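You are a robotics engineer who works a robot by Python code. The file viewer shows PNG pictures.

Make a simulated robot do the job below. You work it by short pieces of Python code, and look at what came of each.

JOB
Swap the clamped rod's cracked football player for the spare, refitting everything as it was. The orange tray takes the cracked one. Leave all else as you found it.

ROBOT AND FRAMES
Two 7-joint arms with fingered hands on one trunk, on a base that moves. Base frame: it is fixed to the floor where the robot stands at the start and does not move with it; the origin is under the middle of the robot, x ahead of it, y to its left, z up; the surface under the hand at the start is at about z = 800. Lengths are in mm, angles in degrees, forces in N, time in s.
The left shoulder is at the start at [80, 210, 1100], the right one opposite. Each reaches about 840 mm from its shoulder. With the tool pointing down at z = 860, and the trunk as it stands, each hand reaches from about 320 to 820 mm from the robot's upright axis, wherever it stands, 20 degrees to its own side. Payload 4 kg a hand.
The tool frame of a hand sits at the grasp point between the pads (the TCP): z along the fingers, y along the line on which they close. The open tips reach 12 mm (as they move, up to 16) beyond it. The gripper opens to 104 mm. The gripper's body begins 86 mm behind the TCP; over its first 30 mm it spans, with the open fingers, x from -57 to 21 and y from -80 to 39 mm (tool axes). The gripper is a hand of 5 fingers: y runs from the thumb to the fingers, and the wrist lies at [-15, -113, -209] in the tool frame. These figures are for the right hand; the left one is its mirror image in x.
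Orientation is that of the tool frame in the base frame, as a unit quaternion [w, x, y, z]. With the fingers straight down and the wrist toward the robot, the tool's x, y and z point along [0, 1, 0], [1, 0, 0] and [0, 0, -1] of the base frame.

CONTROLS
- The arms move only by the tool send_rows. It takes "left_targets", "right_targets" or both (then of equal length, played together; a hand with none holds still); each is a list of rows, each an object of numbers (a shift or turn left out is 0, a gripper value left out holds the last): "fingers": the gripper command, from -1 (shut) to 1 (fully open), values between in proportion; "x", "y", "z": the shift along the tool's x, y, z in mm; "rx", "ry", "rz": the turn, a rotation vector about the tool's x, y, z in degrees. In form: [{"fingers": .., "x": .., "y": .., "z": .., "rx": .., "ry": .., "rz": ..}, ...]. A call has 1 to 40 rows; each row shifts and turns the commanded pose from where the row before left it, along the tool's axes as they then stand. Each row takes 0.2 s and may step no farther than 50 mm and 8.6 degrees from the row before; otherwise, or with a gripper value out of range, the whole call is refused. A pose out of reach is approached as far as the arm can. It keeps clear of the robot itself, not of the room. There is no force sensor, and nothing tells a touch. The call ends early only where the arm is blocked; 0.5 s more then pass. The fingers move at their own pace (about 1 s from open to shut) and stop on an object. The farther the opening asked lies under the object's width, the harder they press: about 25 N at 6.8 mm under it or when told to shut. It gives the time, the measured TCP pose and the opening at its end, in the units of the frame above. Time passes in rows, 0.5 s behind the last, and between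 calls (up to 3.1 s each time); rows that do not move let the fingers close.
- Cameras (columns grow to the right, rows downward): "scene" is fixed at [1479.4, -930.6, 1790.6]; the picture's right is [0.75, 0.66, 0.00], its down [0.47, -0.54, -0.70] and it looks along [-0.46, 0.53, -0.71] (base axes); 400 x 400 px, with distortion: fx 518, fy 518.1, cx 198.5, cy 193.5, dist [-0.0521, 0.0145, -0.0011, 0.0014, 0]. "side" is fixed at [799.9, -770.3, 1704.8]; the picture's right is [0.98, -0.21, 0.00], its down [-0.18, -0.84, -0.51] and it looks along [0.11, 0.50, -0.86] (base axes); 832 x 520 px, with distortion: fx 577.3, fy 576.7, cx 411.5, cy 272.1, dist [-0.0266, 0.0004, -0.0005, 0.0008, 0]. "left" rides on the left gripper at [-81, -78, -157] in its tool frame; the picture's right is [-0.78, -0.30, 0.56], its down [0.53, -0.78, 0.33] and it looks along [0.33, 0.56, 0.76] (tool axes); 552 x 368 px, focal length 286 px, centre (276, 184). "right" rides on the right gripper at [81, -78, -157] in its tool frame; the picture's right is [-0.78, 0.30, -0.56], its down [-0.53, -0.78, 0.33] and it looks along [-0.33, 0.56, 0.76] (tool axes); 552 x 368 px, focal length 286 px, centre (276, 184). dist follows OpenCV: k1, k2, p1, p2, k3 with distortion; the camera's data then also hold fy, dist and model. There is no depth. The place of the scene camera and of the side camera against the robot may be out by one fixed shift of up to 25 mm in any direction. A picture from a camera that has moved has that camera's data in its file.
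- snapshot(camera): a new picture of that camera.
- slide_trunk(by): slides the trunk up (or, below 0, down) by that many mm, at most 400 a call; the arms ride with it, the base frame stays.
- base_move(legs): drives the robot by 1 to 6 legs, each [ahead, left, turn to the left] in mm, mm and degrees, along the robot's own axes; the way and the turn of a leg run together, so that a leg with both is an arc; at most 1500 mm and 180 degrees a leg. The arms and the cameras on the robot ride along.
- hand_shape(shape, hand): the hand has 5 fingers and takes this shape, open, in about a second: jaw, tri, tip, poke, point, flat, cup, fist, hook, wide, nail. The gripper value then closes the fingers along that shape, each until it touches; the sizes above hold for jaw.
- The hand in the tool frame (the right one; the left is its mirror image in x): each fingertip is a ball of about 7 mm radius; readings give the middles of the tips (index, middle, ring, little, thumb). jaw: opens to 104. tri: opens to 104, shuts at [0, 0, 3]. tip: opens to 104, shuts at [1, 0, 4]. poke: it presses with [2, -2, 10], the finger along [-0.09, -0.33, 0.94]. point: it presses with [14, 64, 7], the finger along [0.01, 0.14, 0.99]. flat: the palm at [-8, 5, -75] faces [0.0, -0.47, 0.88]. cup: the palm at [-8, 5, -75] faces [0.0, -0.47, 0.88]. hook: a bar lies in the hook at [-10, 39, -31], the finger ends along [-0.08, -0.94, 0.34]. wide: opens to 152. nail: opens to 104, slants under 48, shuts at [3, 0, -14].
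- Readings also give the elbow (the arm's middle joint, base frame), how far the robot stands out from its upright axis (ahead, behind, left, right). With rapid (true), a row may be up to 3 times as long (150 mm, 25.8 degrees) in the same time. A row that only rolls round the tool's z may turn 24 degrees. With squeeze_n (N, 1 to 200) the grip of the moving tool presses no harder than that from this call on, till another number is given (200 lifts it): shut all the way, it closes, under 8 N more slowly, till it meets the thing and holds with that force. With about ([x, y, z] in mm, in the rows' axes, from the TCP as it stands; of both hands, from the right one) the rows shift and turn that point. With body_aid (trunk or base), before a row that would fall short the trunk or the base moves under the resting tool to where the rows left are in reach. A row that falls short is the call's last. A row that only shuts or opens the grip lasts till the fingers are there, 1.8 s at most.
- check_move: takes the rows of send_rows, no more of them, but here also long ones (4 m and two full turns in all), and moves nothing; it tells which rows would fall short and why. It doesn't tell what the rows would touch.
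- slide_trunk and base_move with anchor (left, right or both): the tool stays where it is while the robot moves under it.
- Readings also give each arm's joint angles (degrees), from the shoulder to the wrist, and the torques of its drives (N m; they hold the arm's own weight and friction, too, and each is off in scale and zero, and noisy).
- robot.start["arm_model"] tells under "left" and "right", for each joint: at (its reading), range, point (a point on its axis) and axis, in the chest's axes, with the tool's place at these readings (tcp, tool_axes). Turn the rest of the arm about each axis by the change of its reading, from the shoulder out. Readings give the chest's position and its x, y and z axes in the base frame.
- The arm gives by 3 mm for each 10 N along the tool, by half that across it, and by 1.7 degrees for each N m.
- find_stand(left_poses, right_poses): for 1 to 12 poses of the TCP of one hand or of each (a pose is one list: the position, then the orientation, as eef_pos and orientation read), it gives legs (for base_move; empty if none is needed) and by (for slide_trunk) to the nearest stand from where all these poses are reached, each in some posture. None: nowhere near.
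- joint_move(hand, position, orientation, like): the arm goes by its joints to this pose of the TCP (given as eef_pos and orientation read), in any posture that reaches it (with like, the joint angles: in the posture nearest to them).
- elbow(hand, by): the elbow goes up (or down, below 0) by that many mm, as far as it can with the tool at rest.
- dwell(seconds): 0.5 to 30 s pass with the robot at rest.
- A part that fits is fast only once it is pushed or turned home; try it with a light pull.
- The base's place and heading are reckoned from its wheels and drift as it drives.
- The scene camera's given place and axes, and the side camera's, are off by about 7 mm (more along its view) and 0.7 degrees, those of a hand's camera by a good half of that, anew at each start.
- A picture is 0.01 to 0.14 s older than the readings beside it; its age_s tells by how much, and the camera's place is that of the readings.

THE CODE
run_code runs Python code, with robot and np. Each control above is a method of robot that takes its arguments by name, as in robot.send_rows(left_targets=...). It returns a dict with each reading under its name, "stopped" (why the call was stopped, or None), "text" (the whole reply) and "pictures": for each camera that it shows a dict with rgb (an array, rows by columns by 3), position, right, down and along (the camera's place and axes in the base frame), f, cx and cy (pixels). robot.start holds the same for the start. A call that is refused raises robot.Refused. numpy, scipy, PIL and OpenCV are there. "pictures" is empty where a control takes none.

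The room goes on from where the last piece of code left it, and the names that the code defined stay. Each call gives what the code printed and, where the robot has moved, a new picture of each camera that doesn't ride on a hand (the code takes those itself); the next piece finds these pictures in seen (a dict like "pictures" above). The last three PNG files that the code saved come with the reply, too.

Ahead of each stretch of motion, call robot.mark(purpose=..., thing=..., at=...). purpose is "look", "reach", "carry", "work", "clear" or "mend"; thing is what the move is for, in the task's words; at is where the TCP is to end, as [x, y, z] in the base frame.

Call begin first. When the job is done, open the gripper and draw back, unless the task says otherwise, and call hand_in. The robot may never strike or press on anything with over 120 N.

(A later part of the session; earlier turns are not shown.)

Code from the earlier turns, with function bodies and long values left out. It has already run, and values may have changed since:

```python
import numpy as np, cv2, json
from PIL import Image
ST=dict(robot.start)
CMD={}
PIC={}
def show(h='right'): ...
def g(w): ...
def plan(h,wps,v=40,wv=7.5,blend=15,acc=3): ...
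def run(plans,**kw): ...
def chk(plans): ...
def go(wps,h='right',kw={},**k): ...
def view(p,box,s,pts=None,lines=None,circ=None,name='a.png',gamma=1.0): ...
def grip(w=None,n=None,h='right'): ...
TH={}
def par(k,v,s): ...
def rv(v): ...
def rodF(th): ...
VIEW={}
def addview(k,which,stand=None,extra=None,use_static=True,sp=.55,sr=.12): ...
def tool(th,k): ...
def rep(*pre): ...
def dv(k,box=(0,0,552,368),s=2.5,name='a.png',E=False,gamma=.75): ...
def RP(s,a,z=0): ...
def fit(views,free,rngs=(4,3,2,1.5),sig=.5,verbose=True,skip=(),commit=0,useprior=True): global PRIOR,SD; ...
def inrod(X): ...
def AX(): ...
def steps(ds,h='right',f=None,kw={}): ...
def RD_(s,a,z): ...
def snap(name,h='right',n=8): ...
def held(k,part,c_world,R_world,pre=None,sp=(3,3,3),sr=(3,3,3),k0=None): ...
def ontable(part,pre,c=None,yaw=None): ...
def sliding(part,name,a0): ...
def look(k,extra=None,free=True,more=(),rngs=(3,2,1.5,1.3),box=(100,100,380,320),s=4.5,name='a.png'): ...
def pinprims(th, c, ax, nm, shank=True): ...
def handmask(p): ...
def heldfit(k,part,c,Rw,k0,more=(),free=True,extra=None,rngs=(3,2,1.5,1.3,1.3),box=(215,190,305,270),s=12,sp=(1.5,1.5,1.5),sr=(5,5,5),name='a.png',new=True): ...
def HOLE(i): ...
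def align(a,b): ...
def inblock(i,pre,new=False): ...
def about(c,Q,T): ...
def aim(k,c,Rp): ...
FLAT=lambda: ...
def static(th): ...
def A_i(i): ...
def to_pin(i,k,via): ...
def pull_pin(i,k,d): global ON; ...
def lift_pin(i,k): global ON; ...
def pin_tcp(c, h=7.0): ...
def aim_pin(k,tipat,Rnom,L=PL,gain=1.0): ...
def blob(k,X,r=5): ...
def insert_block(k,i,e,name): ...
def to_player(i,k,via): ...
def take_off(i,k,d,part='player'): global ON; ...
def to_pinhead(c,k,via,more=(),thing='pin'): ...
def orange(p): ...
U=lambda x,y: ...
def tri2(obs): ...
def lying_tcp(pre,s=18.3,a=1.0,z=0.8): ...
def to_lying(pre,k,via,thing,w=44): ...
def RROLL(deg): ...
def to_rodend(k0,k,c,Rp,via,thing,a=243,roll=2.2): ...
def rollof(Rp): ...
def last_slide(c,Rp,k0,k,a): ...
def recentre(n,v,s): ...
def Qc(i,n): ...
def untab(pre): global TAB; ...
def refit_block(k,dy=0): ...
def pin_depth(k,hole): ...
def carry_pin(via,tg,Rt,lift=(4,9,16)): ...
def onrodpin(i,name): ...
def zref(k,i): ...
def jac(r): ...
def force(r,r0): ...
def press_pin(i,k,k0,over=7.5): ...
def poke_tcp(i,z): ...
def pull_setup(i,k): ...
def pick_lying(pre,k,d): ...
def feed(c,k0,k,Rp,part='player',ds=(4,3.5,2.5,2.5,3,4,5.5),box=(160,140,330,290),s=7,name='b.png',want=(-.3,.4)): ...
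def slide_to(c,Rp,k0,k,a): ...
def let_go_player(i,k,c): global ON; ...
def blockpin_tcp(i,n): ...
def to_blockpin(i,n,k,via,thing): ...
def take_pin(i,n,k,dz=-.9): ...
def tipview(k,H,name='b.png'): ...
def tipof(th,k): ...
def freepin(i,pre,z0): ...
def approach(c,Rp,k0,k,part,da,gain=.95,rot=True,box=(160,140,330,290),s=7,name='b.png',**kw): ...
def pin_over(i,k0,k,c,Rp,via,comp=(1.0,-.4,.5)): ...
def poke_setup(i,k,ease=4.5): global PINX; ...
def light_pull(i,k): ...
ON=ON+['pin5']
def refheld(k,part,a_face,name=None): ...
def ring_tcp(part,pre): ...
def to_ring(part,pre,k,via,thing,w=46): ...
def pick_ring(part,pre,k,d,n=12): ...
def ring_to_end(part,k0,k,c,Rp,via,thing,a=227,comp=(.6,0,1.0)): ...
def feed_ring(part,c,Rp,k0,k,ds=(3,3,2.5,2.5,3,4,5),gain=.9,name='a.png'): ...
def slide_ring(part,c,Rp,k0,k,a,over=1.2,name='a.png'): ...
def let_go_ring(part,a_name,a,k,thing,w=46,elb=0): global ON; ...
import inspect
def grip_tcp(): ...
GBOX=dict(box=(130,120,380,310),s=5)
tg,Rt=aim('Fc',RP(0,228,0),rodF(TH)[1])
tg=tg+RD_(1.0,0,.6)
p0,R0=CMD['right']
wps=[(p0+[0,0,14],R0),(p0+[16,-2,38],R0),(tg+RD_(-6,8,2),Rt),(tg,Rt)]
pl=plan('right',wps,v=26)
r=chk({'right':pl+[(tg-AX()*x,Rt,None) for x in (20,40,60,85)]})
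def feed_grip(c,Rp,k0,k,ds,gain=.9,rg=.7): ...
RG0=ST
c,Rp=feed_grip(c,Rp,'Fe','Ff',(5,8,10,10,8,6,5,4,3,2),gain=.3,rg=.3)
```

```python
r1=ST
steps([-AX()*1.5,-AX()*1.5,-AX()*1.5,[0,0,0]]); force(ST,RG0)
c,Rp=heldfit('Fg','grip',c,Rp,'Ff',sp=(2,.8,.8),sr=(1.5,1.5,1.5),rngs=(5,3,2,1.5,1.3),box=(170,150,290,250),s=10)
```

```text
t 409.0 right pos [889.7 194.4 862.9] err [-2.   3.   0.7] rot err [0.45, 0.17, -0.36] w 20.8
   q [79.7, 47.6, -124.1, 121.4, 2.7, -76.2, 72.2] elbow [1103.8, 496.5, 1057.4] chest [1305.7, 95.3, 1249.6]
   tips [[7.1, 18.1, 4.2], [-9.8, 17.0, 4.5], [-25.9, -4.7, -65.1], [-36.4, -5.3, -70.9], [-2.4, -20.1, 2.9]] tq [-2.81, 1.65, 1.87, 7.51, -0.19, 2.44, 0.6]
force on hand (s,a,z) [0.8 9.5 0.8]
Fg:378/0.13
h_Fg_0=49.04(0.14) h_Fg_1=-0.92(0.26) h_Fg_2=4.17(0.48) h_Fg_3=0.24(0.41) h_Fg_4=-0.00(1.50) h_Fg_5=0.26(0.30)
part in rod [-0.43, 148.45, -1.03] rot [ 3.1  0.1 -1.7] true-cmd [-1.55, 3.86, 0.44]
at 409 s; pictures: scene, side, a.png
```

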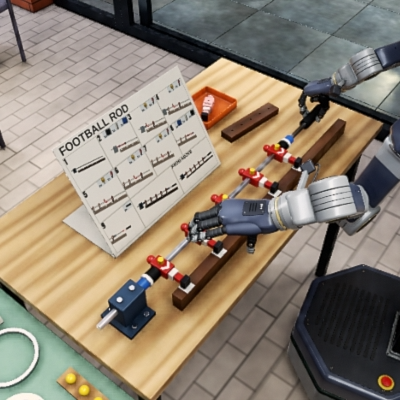

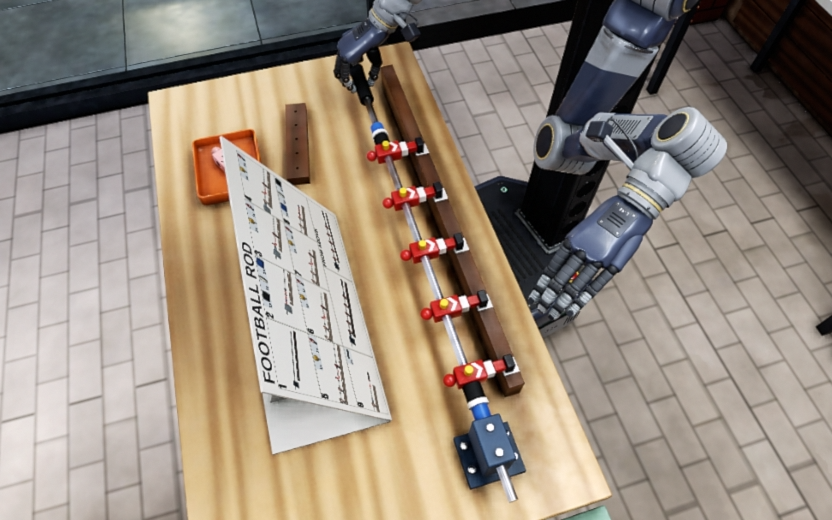

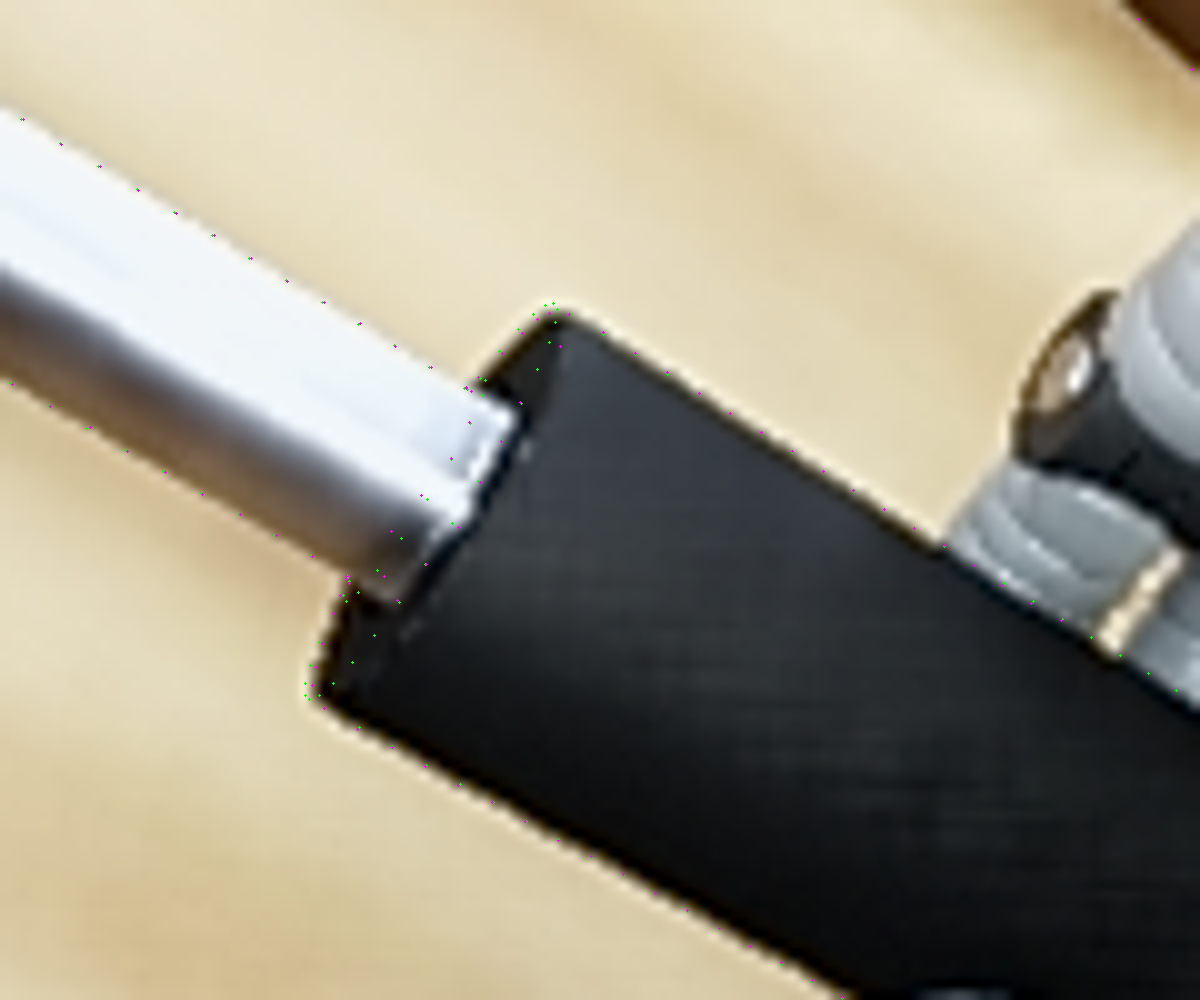

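```python
for k,v in VIEW.items():
    if 'grip' in v['which']:
        t=tool(TH,k)[0] if 'T' in PIC[k] else None
        print(k, None if t is None else np.round(inrod(t),1), v['stand'])
print([k for k in PIC][:40])
```

```text
L0 [-356.6   97.   147.9] 0
sp5 [-323.5   95.    44.6] 1
sp7 [-403.9  290.4   69.6] 1
w1 [-530.   316.3  219. ] 2
w2 [ 98.8 533.1 219.6] 3
L2 [ -0.9 255.7 297.9] 3
w3 [-42.  185.4 218.9] None
L3 [-117.1 -100.   296.9] None
S0 None None
C0 None None
g1 [ -0.6 196.7  60. ] None
L4 [ 134.8 -445.2  162. ] None
g2 [ -0.5 199.    3.5] None
['R0', 'L0', 'sp1', 'sp1b', 'sp2', 'sp3', 'sp4', 'sp5', 'L1', 'sp6', 'sp7', 'w1', 'w2', 'L2', 'w3', 'L3', 'S0', 'C0', 'g1', 'L4', 'g2', 'g3', 'g4', 'g5', 'g6', 'g7', 'g8', 'b1', 'b2', 'b3', 'b4', 'b5', 'b6', 'b7', 'w4', 'w5', 'w6', 'w7', 'w8', 'w9']
at 409 s; pictures: none, as the robot has not moved
```

```python
for k in ('g2','g3','g4'):
    if k in VIEW: print(k, VIEW[k]['which'], np.round(inrod(tool(TH,k)[0]),2))
print('Fg',np.round(inrod(tool(TH,'Fg')[0]),2))
a=view(PIC['g2'],(0,0,330,290),3.2,name=None,gamma=.7); b=view(PIC['Fg'],(0,0,330,290),3.2,name=None,gamma=.7)
Image.fromarray(a).save('a.png'); Image.fromarray(b).save('b.png')
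# on-rod fit of the mouth in both
g_orig=TH['g0']
for k in ('g2','Fg'):
    v=VIEW[k]; old=(list(v['which']),v['extra'])
    if k=='Fg': v['which']=ON+['grip']; v['extra']=None
    par('g0',149.3,3); PIC[k]['tight']=True; PIC[k].pop('mask',None)
    fit([k],['n_%s_*'%k,'g0'],rngs=(3,2,1.5,1.3),useprior=False); rep('g0'); print(np.round(inrod(tool(TH,k)[0]),2))
    v['which'],v['extra']=old
TH['g0']=g_orig
```

```text
g2 ['P1', 'P2', 'P3', 'P4', 'P5', 'pin1', 'pin2', 'pin3', 'pin4', 'pin5', 'black', 'white', 'blue', 'grip'] [ -0.5 199.    3.5]
g3 ['P1', 'P2', 'P3', 'P4', 'P5', 'pin1', 'pin2', 'pin3', 'pin4', 'pin5', 'black', 'white', 'blue'] [ -0.1 199.1   3.9]
g4 ['P1', 'P2', 'P3', 'P4', 'P5', 'pin1', 'pin2', 'pin3', 'pin4', 'pin5', 'black', 'white', 'blue'] [ -0.1 218.8   3.4]
Fg [ -0.8 197.5   2.8]
g2:378/0.33
g0=149.20(0.14)
[ -0.5 198.9   3.6]
Fg:376/0.14
g0=149.19(0.13)
[ -0.8 197.7   2.8]
at 409 s; pictures: a.png, b.png
```

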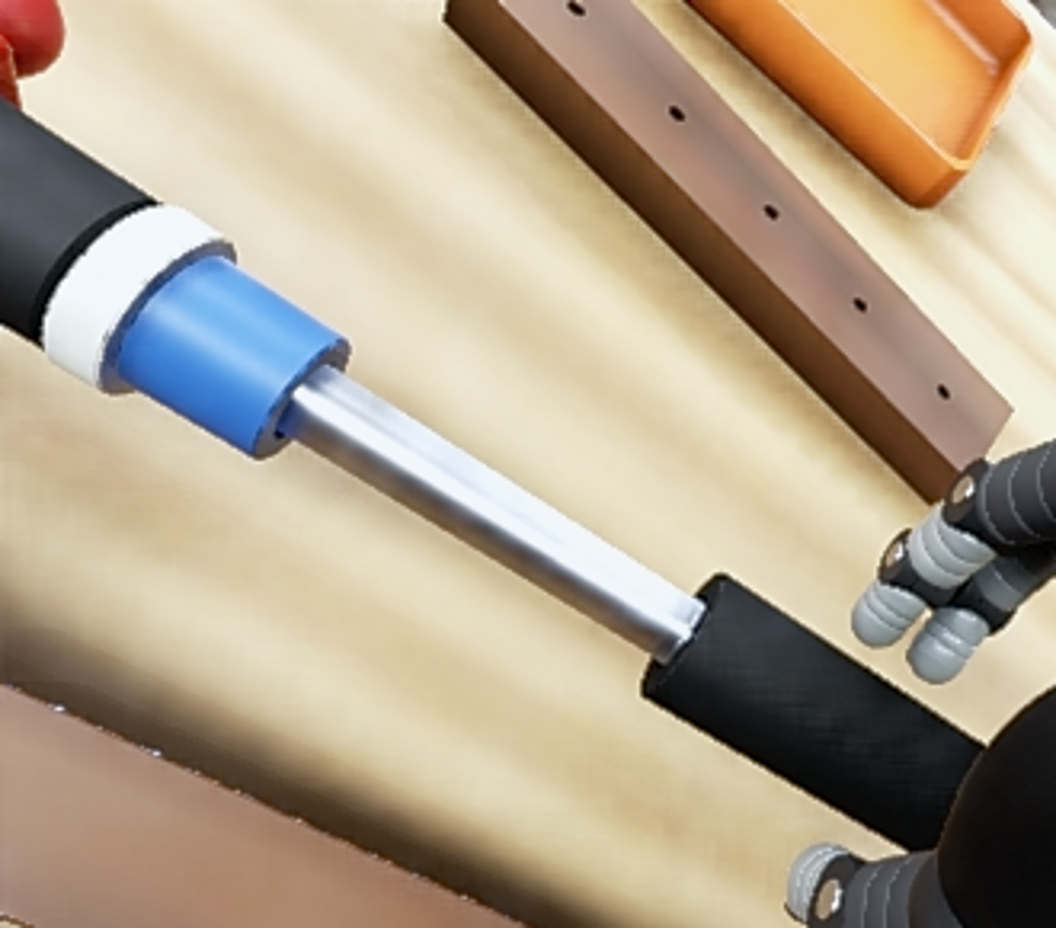

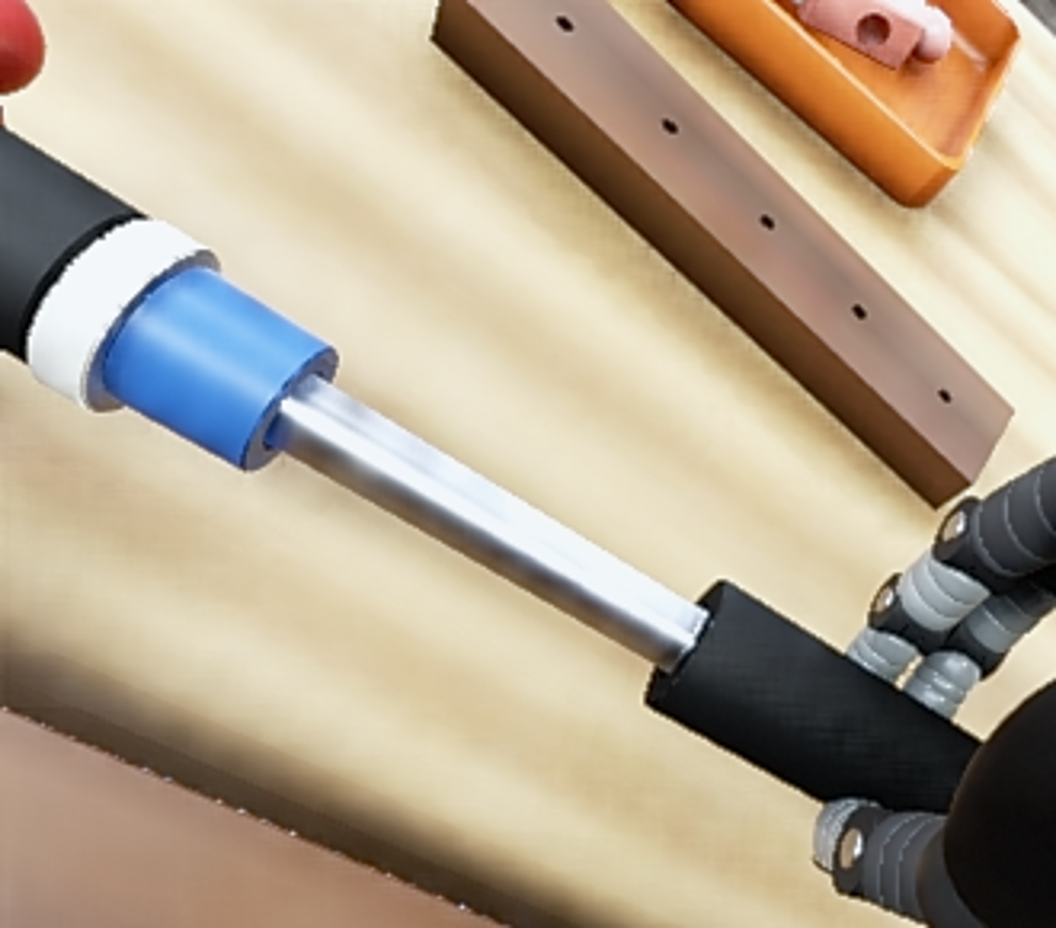

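```python
v=VIEW['Eg']; par('b1',72.3,2); fit(['Eg'],['n_Eg_*','b1','w0','k0'],rngs=(2,1.5,1.3),useprior=False); rep('b1','w0','k0')
for k in ('Ff','Fg'):
    v=VIEW[k]; old=(list(v['which']),v['extra'])
    v['which']=ON+['grip']; v['extra']=None
    par('g0',149.3,3); PIC[k]['tight']=True; PIC[k].pop('mask',None)
    fit([k],['n_%s_*'%k,'g0'],rngs=(3,2,1.5,1.3),useprior=False); rep('g0'); print(np.round(inrod(tool(TH,k)[0]),2), np.round(inrod(PIC[k]['T'][0]),2), np.round(inrod(PIC[k]['tcp'][0]),2))
    if k=='Fg': dv(k,(0,0,330,290),3.5,E=True,gamma=.7)
    v['which'],v['extra']=old
TH['g0']=g_orig
S1=snap('S1',cam='side') if 'cam' in inspect.signature(snap).parameters else None
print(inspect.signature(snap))
```

```text
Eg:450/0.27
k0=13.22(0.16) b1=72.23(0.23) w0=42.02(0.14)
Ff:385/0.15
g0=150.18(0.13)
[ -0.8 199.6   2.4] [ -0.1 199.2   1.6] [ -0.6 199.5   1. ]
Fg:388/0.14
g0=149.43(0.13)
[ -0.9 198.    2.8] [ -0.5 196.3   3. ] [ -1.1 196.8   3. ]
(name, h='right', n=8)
at 409 s; pictures: a.png
```

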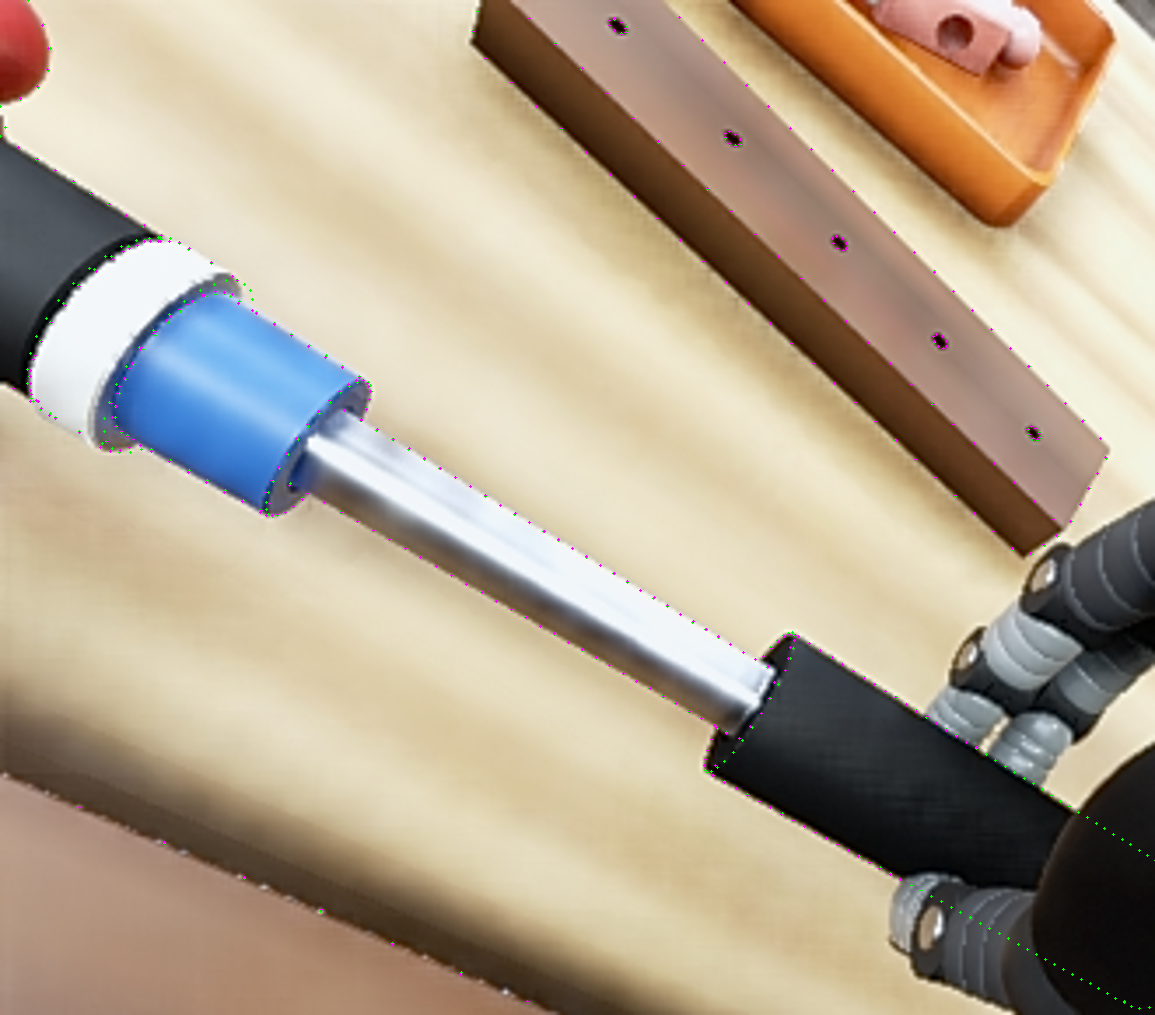

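```python
def seat(k,name='a.png'):
    p=snap(k); p['free']=False; p['tight']=True; addview(k,ON+['grip'],None,None,sp=1.5,sr=.3)
    par('g0',149.4,3); fit([k],['n_%s_*'%k,'g0'],rngs=(5,3,2,1.5,1.3),useprior=False); rep('g0')
    print('tool in rod',np.round(inrod(tool(TH,k)[0]),2).tolist(),'cmd',np.round(inrod(CMD['right'][0]),2).tolist())
    if name: dv(k,(0,0,330,290),3.5,E=True,gamma=.7,name=name)
steps([-AX()*1.5,-AX()*1.5,-AX()*1.5,[0,0,0]]); force(ST,RG0)
seat('Fh')
```

```text
t 409.9 right pos [889.8 194.1 863.2] err [-2.   7.2  1. ] rot err [0.53, 0.25, -0.6] w 20.7
   q [79.0, 47.0, -123.7, 121.1, 2.4, -77.0, 72.1] elbow [1100.0, 496.0, 1053.2] chest [1304.9, 97.2, 1250.0]
   tips [[6.3, 17.4, 4.2], [-10.5, 18.5, 2.8], [-25.9, -4.7, -65.1], [-36.4, -5.3, -70.9], [-3.0, -20.0, 3.2]] tq [-3.75, -0.15, 1.97, 7.81, -0.06, 3.56, 0.76]
force on hand (s,a,z) [ 3.5 14.4  3.1]
Fh:392/0.14
g0=149.40(0.13)
tool in rod [-1.21, 196.75, 2.79] cmd [0.8, 189.17, 2.37]
at 410 s; pictures: scene, side, a.png
```

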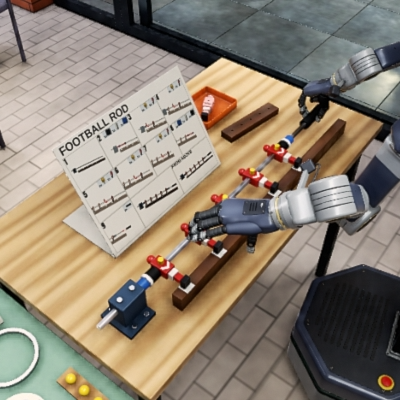

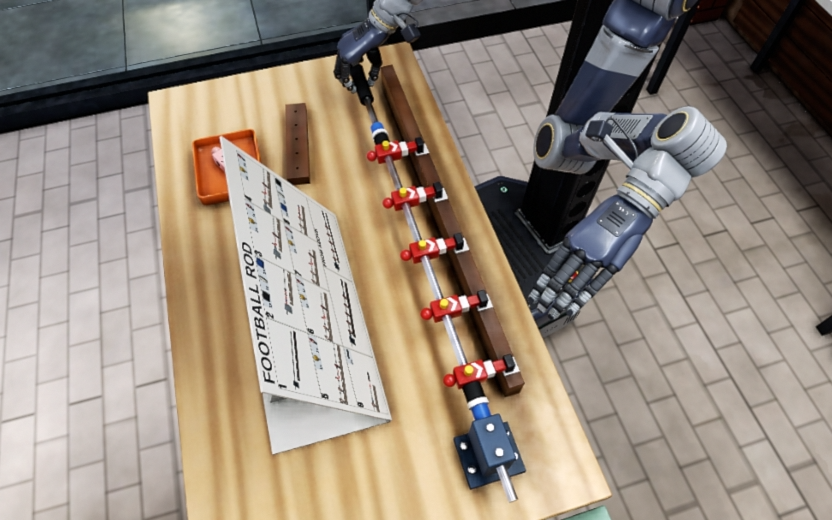

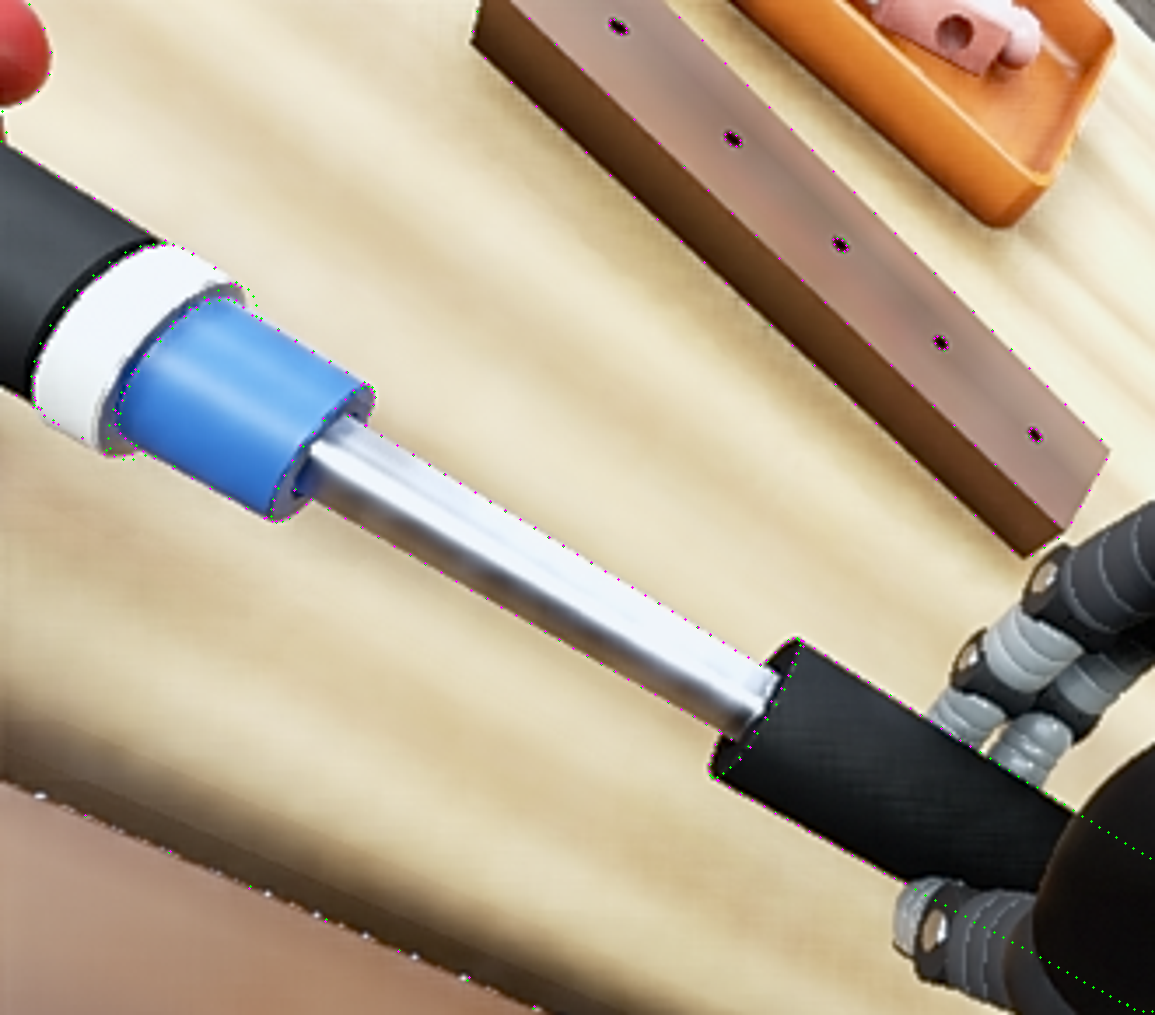

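```python
steps([AX()*4+RD_(-.2,0,.2),AX()*4,AX()*2]); rN=ST; force(ST,RG0)
grip(None,3)
steps([AX()*1.5,AX()*2,AX()*2]); force(ST,rN)
seat('Fi')
```

```text
t 410.7 right pos [889.9 194.9 863.1] err [-1.4 -2.   0.7] rot err [0.13, 0.17, -0.27] w 20.3
   q [79.9, 49.0, -124.4, 121.8, 3.4, -75.2, 72.7] elbow [1103.1, 501.6, 1061.0] chest [1303.7, 94.9, 1248.8]
   tips [[6.5, 17.1, 4.1], [-10.6, 17.1, 2.9], [-25.9, -4.7, -65.1], [-36.4, -5.3, -70.9], [-1.1, -20.1, 3.3]] tq [-0.62, 4.85, 2.7, 6.42, -0.58, 1.04, 0.4]
force on hand (s,a,z) [-0.6  2.5 -1.5]
t 411.4 right pos [889.6 197.  862.8] err [-1.7  0.1  0.4] rot err [0.13, 0.17, -0.27] w 20.6
   q [80.0, 49.1, -124.3, 121.8, 3.6, -75.2, 72.6] elbow [1101.2, 503.8, 1059.9] chest [1303.6, 95.3, 1248.8]
   tips [[8.6, 18.2, 4.1], [-8.7, 19.1, 4.2], [-24.9, -5.3, -66.2], [-36.4, -5.3, -70.9], [0.6, -21.7, 2.6]] tq [-1.56, 4.89, 3.17, 5.84, -0.62, 1.05, 0.29]
t 412.5 right pos [889.8 199.8 863. ] err [-1.4 -2.6  0.6] rot err [-0.03, 0.0, -0.11] w 23.3
   q [81.1, 49.8, -124.9, 122.1, 3.8, -74.1, 72.7] elbow [1104.3, 503.8, 1063.4] chest [1302.7, 92.8, 1249.0]
   tips [[8.9, 19.6, 4.6], [-7.8, 18.8, 3.6], [-25.3, -6.3, -62.3], [-35.7, -6.8, -68.0], [2.1, -21.5, 3.5]] tq [0.38, 6.48, 2.19, 4.09, -0.65, -0.51, 0.1]
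force on hand (s,a,z) [-0.9 -5.7  2.9]
Fi:377/0.12
g0=149.50(0.15)
tool in rod [-0.91, 202.38, 3.25] cmd [0.6, 204.67, 2.57]
at 412 s; pictures: scene, side, a.png
```

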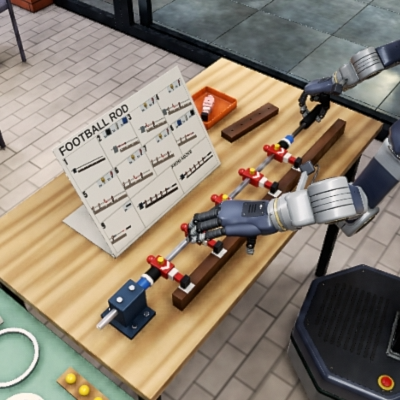

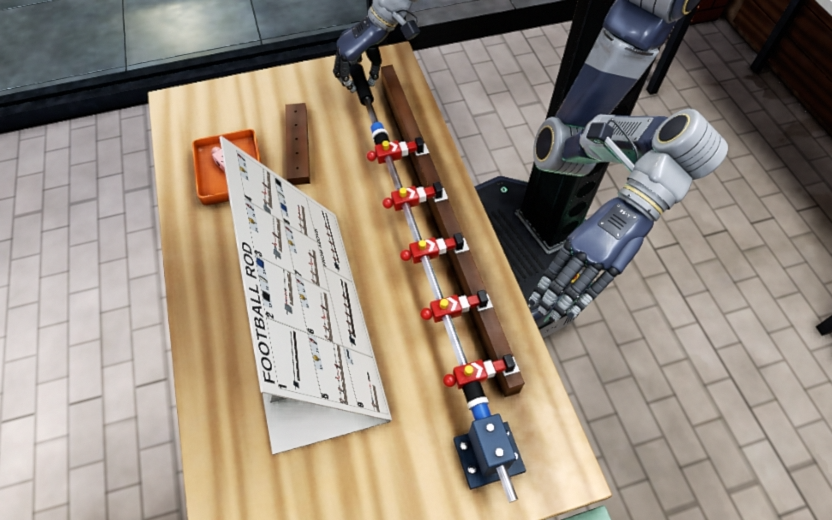

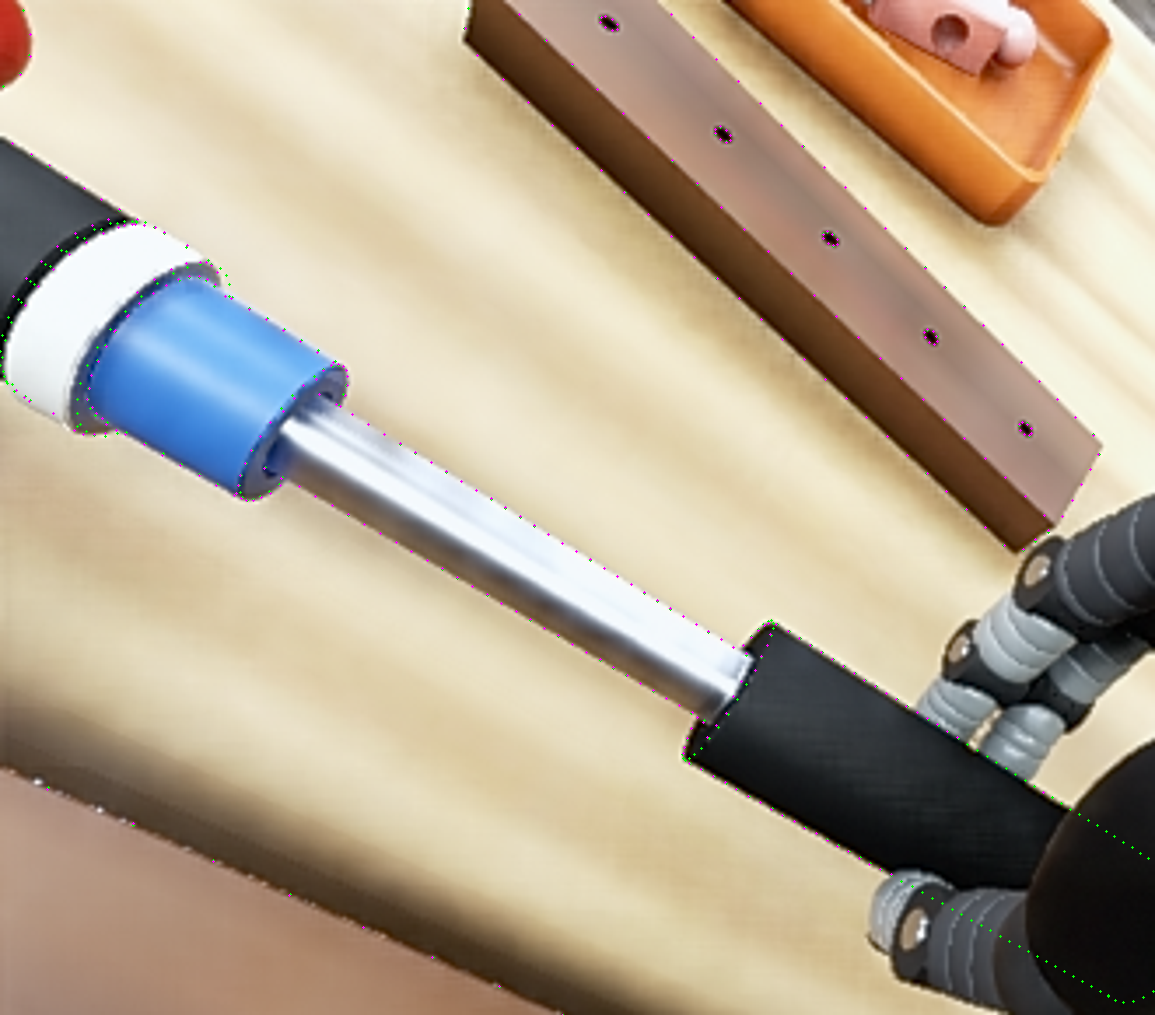

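```python
p,R=CMD['right']; pe=p+[-5,8,105]
robot.mark(purpose='clear',thing='handle grip',at=pe.tolist())
run({'right':[(p,R,g(30)),(p,R,g(40)),(p,R,g(52))]},squeeze_n=200); show()
go([(p+[0,0,28],R,60),(pe,R,80)],v=30)
seat('Fj')
```

```text
t 414.6 right pos [889.9 201.7 862.4] err [-1.3 -0.7 -0. ] rot err [0.05, 0.09, -0.11] w 48.9
   q [81.2, 49.9, -125.0, 122.1, 3.8, -74.1, 72.7] elbow [1103.9, 504.7, 1065.4] chest [1304.2, 94.3, 1249.8]
   tips [[8.5, 32.8, 4.4], [-9.0, 33.6, 4.1], [-24.7, -7.1, -56.4], [-36.9, -7.9, -62.1], [-0.5, -34.3, 3.3]] tq [-0.46, 5.55, 2.82, 5.04, -0.76, 0.27, 0.22]
t 416.9 right pos [885.2 210.4 966.7] err [-1.   0.  -0.7] rot err [0.05, 0.09, -0.11] w 77.6
   q [74.3, 54.7, -101.2, 133.7, 22.2, -90.9, 64.8] elbow [1076.8, 508.6, 1080.0] chest [1302.3, 94.1, 1250.0]
   tips [[9.1, 47.1, 4.5], [-8.9, 46.7, 4.1], [-24.7, -7.1, -56.4], [-36.9, -7.9, -62.1], [-0.1, -47.8, 3.3]] tq [0.14, 6.88, 2.44, 3.28, -0.83, 0.51, 0.21]
Fj:459/0.18
g0=148.92(0.17)
tool in rod [-4.79, 212.46, 107.05] cmd [-4.17, 212.79, 107.57]
at 417 s; pictures: scene, side, a.png
```

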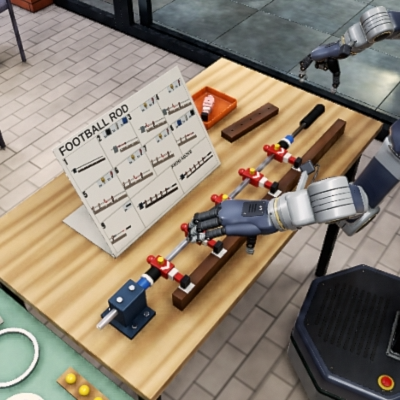

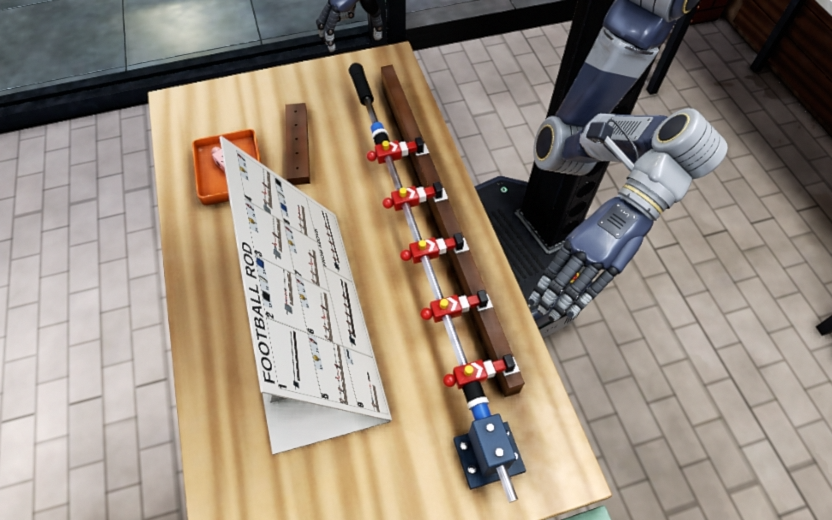

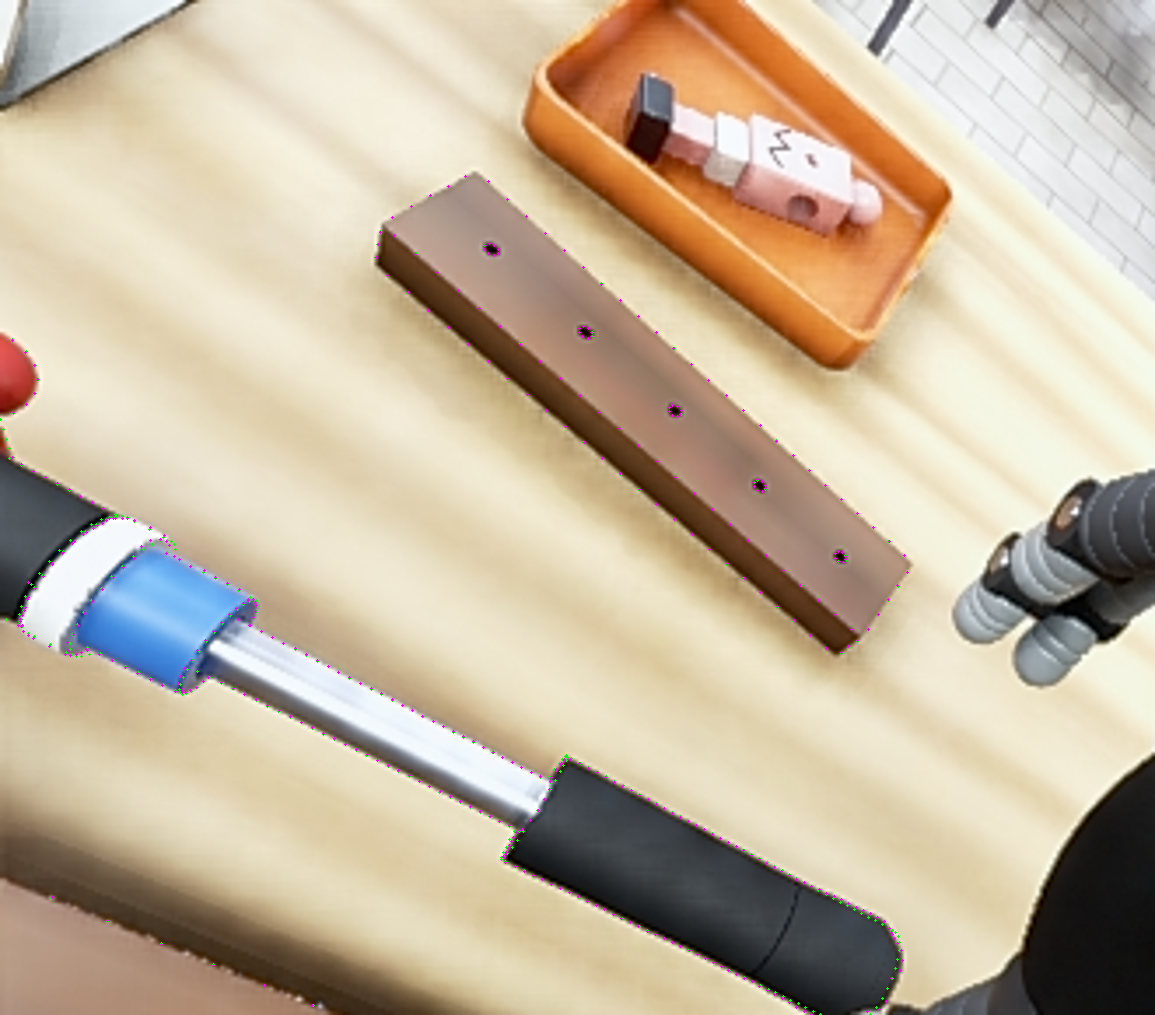

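```python
def avg(cam,n=5): return np.mean([robot.snapshot(camera=cam)['pictures'][cam]['rgb'].astype(float) for _ in range(n)],0)
Sn=avg('side'); Cn=avg('scene'); Ln=avg('left',3)
def crop(im,box,s): return np.array(Image.fromarray(np.clip(im,0,255).astype(np.uint8)).crop(box).resize((int((box[2]-box[0])*s),int((box[3]-box[1])*s)),Image.BICUBIC))
S0=PIC['S0']['rgb']; C0=PIC['C0']['rgb']
Image.fromarray(np.hstack([crop(S0,(330,50,500,340),4),crop(Sn,(330,50,500,340),4)])).save('a.png')
Image.fromarray(np.vstack([np.hstack([crop(robot.start['pictures']['side']['rgb'],(130,20,640,520),1.3),crop(Sn,(130,20,640,520),1.3)]),np.hstack([crop(robot.start['pictures']['scene']['rgb'],(0,0,400,400),663/400),crop(Cn,(0,0,400,400),663/400)])])).save('b.png')
Image.fromarray(crop(Ln,(0,0,552,368),2.2)).save('c.png')
```

```text
at 417 s; pictures: a.png, b.png, c.png
```

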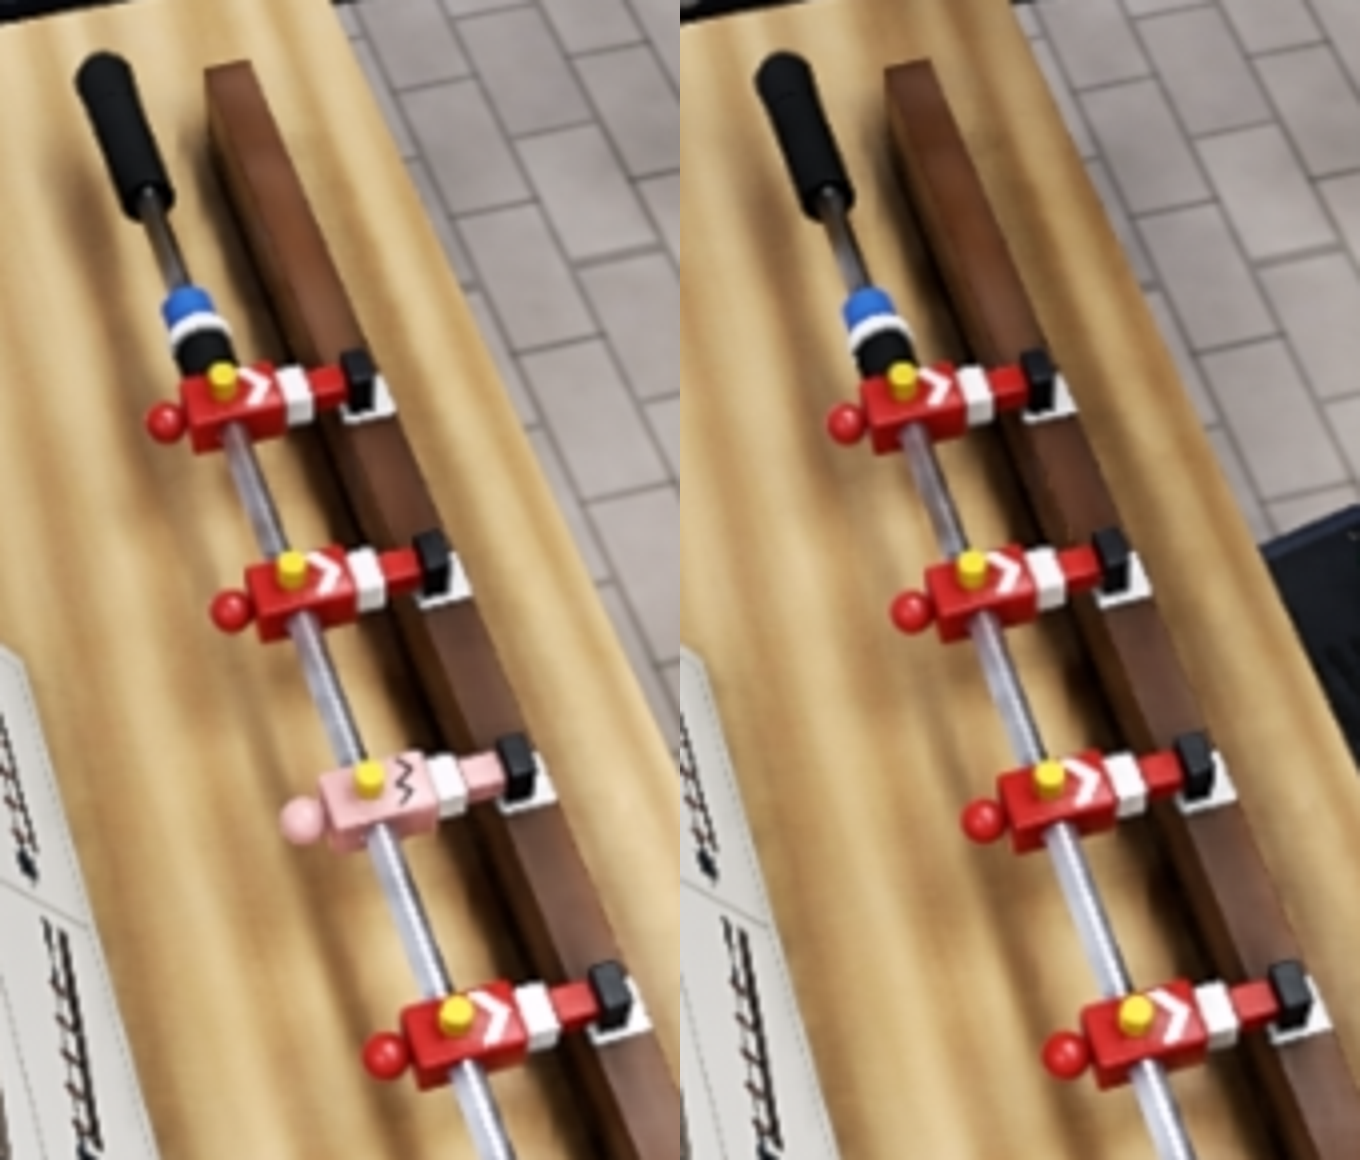

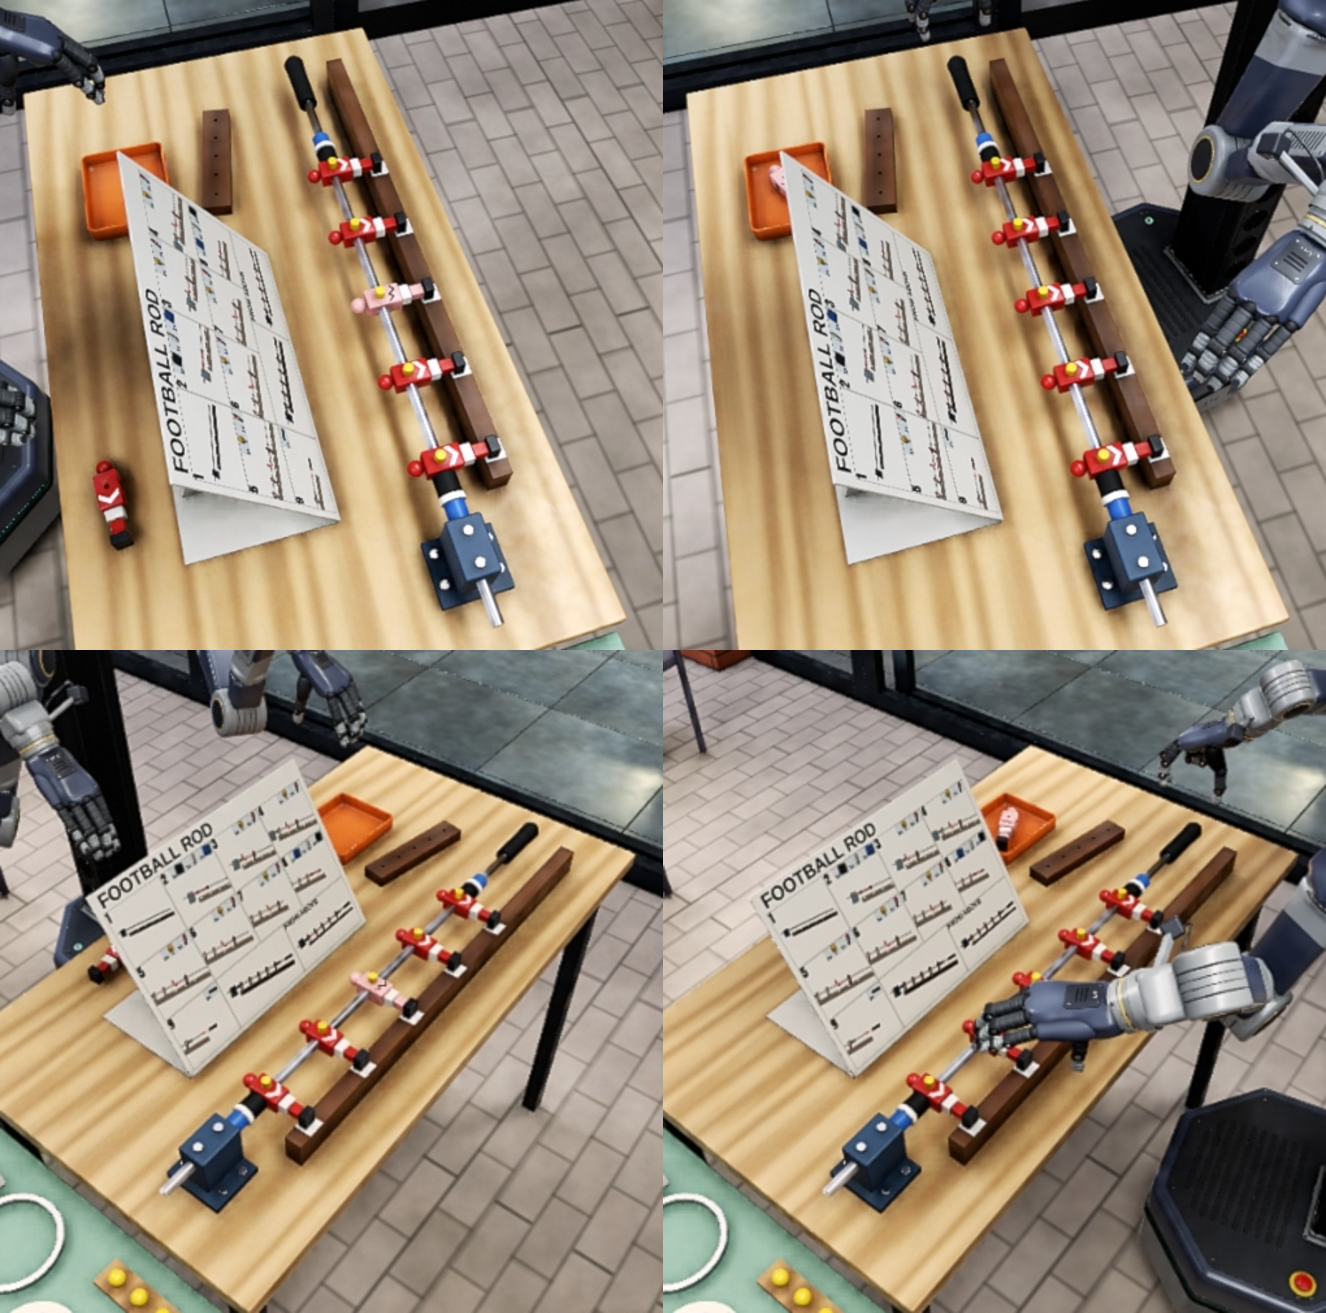

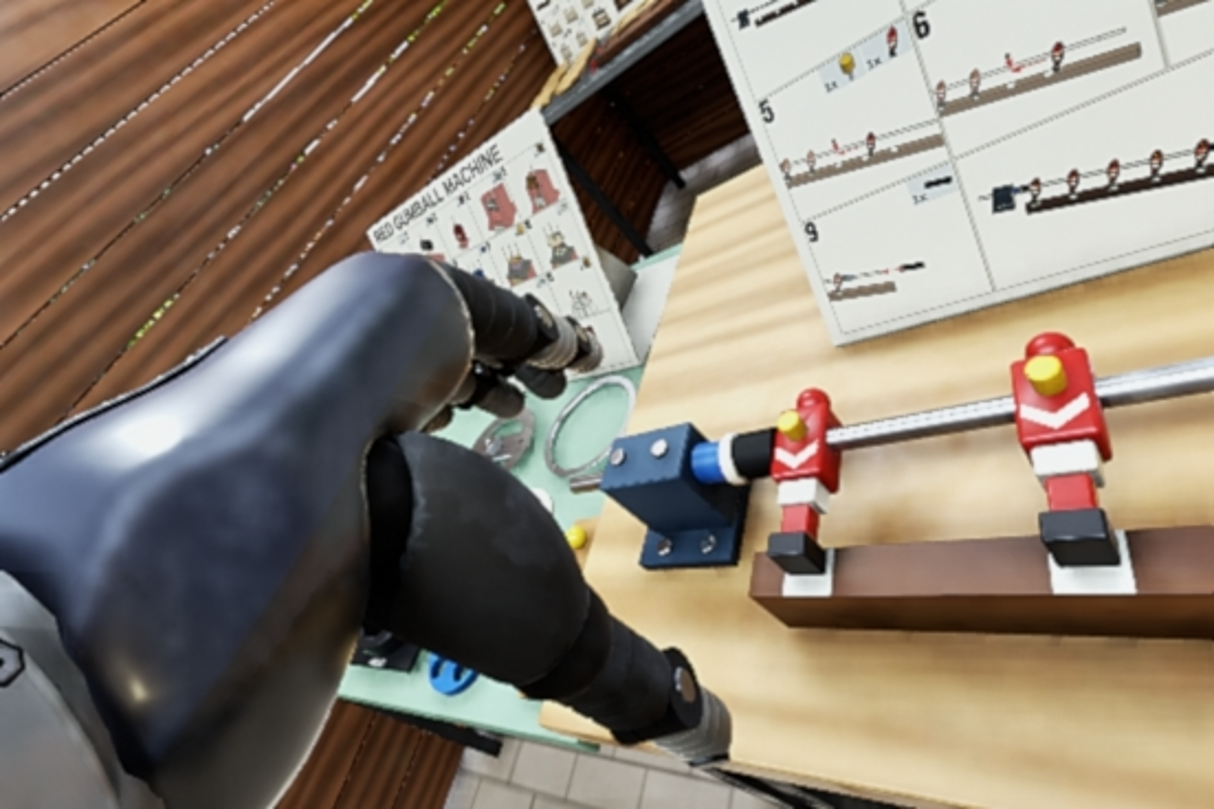

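Request:
hand_in()

```text
Handed in.
```

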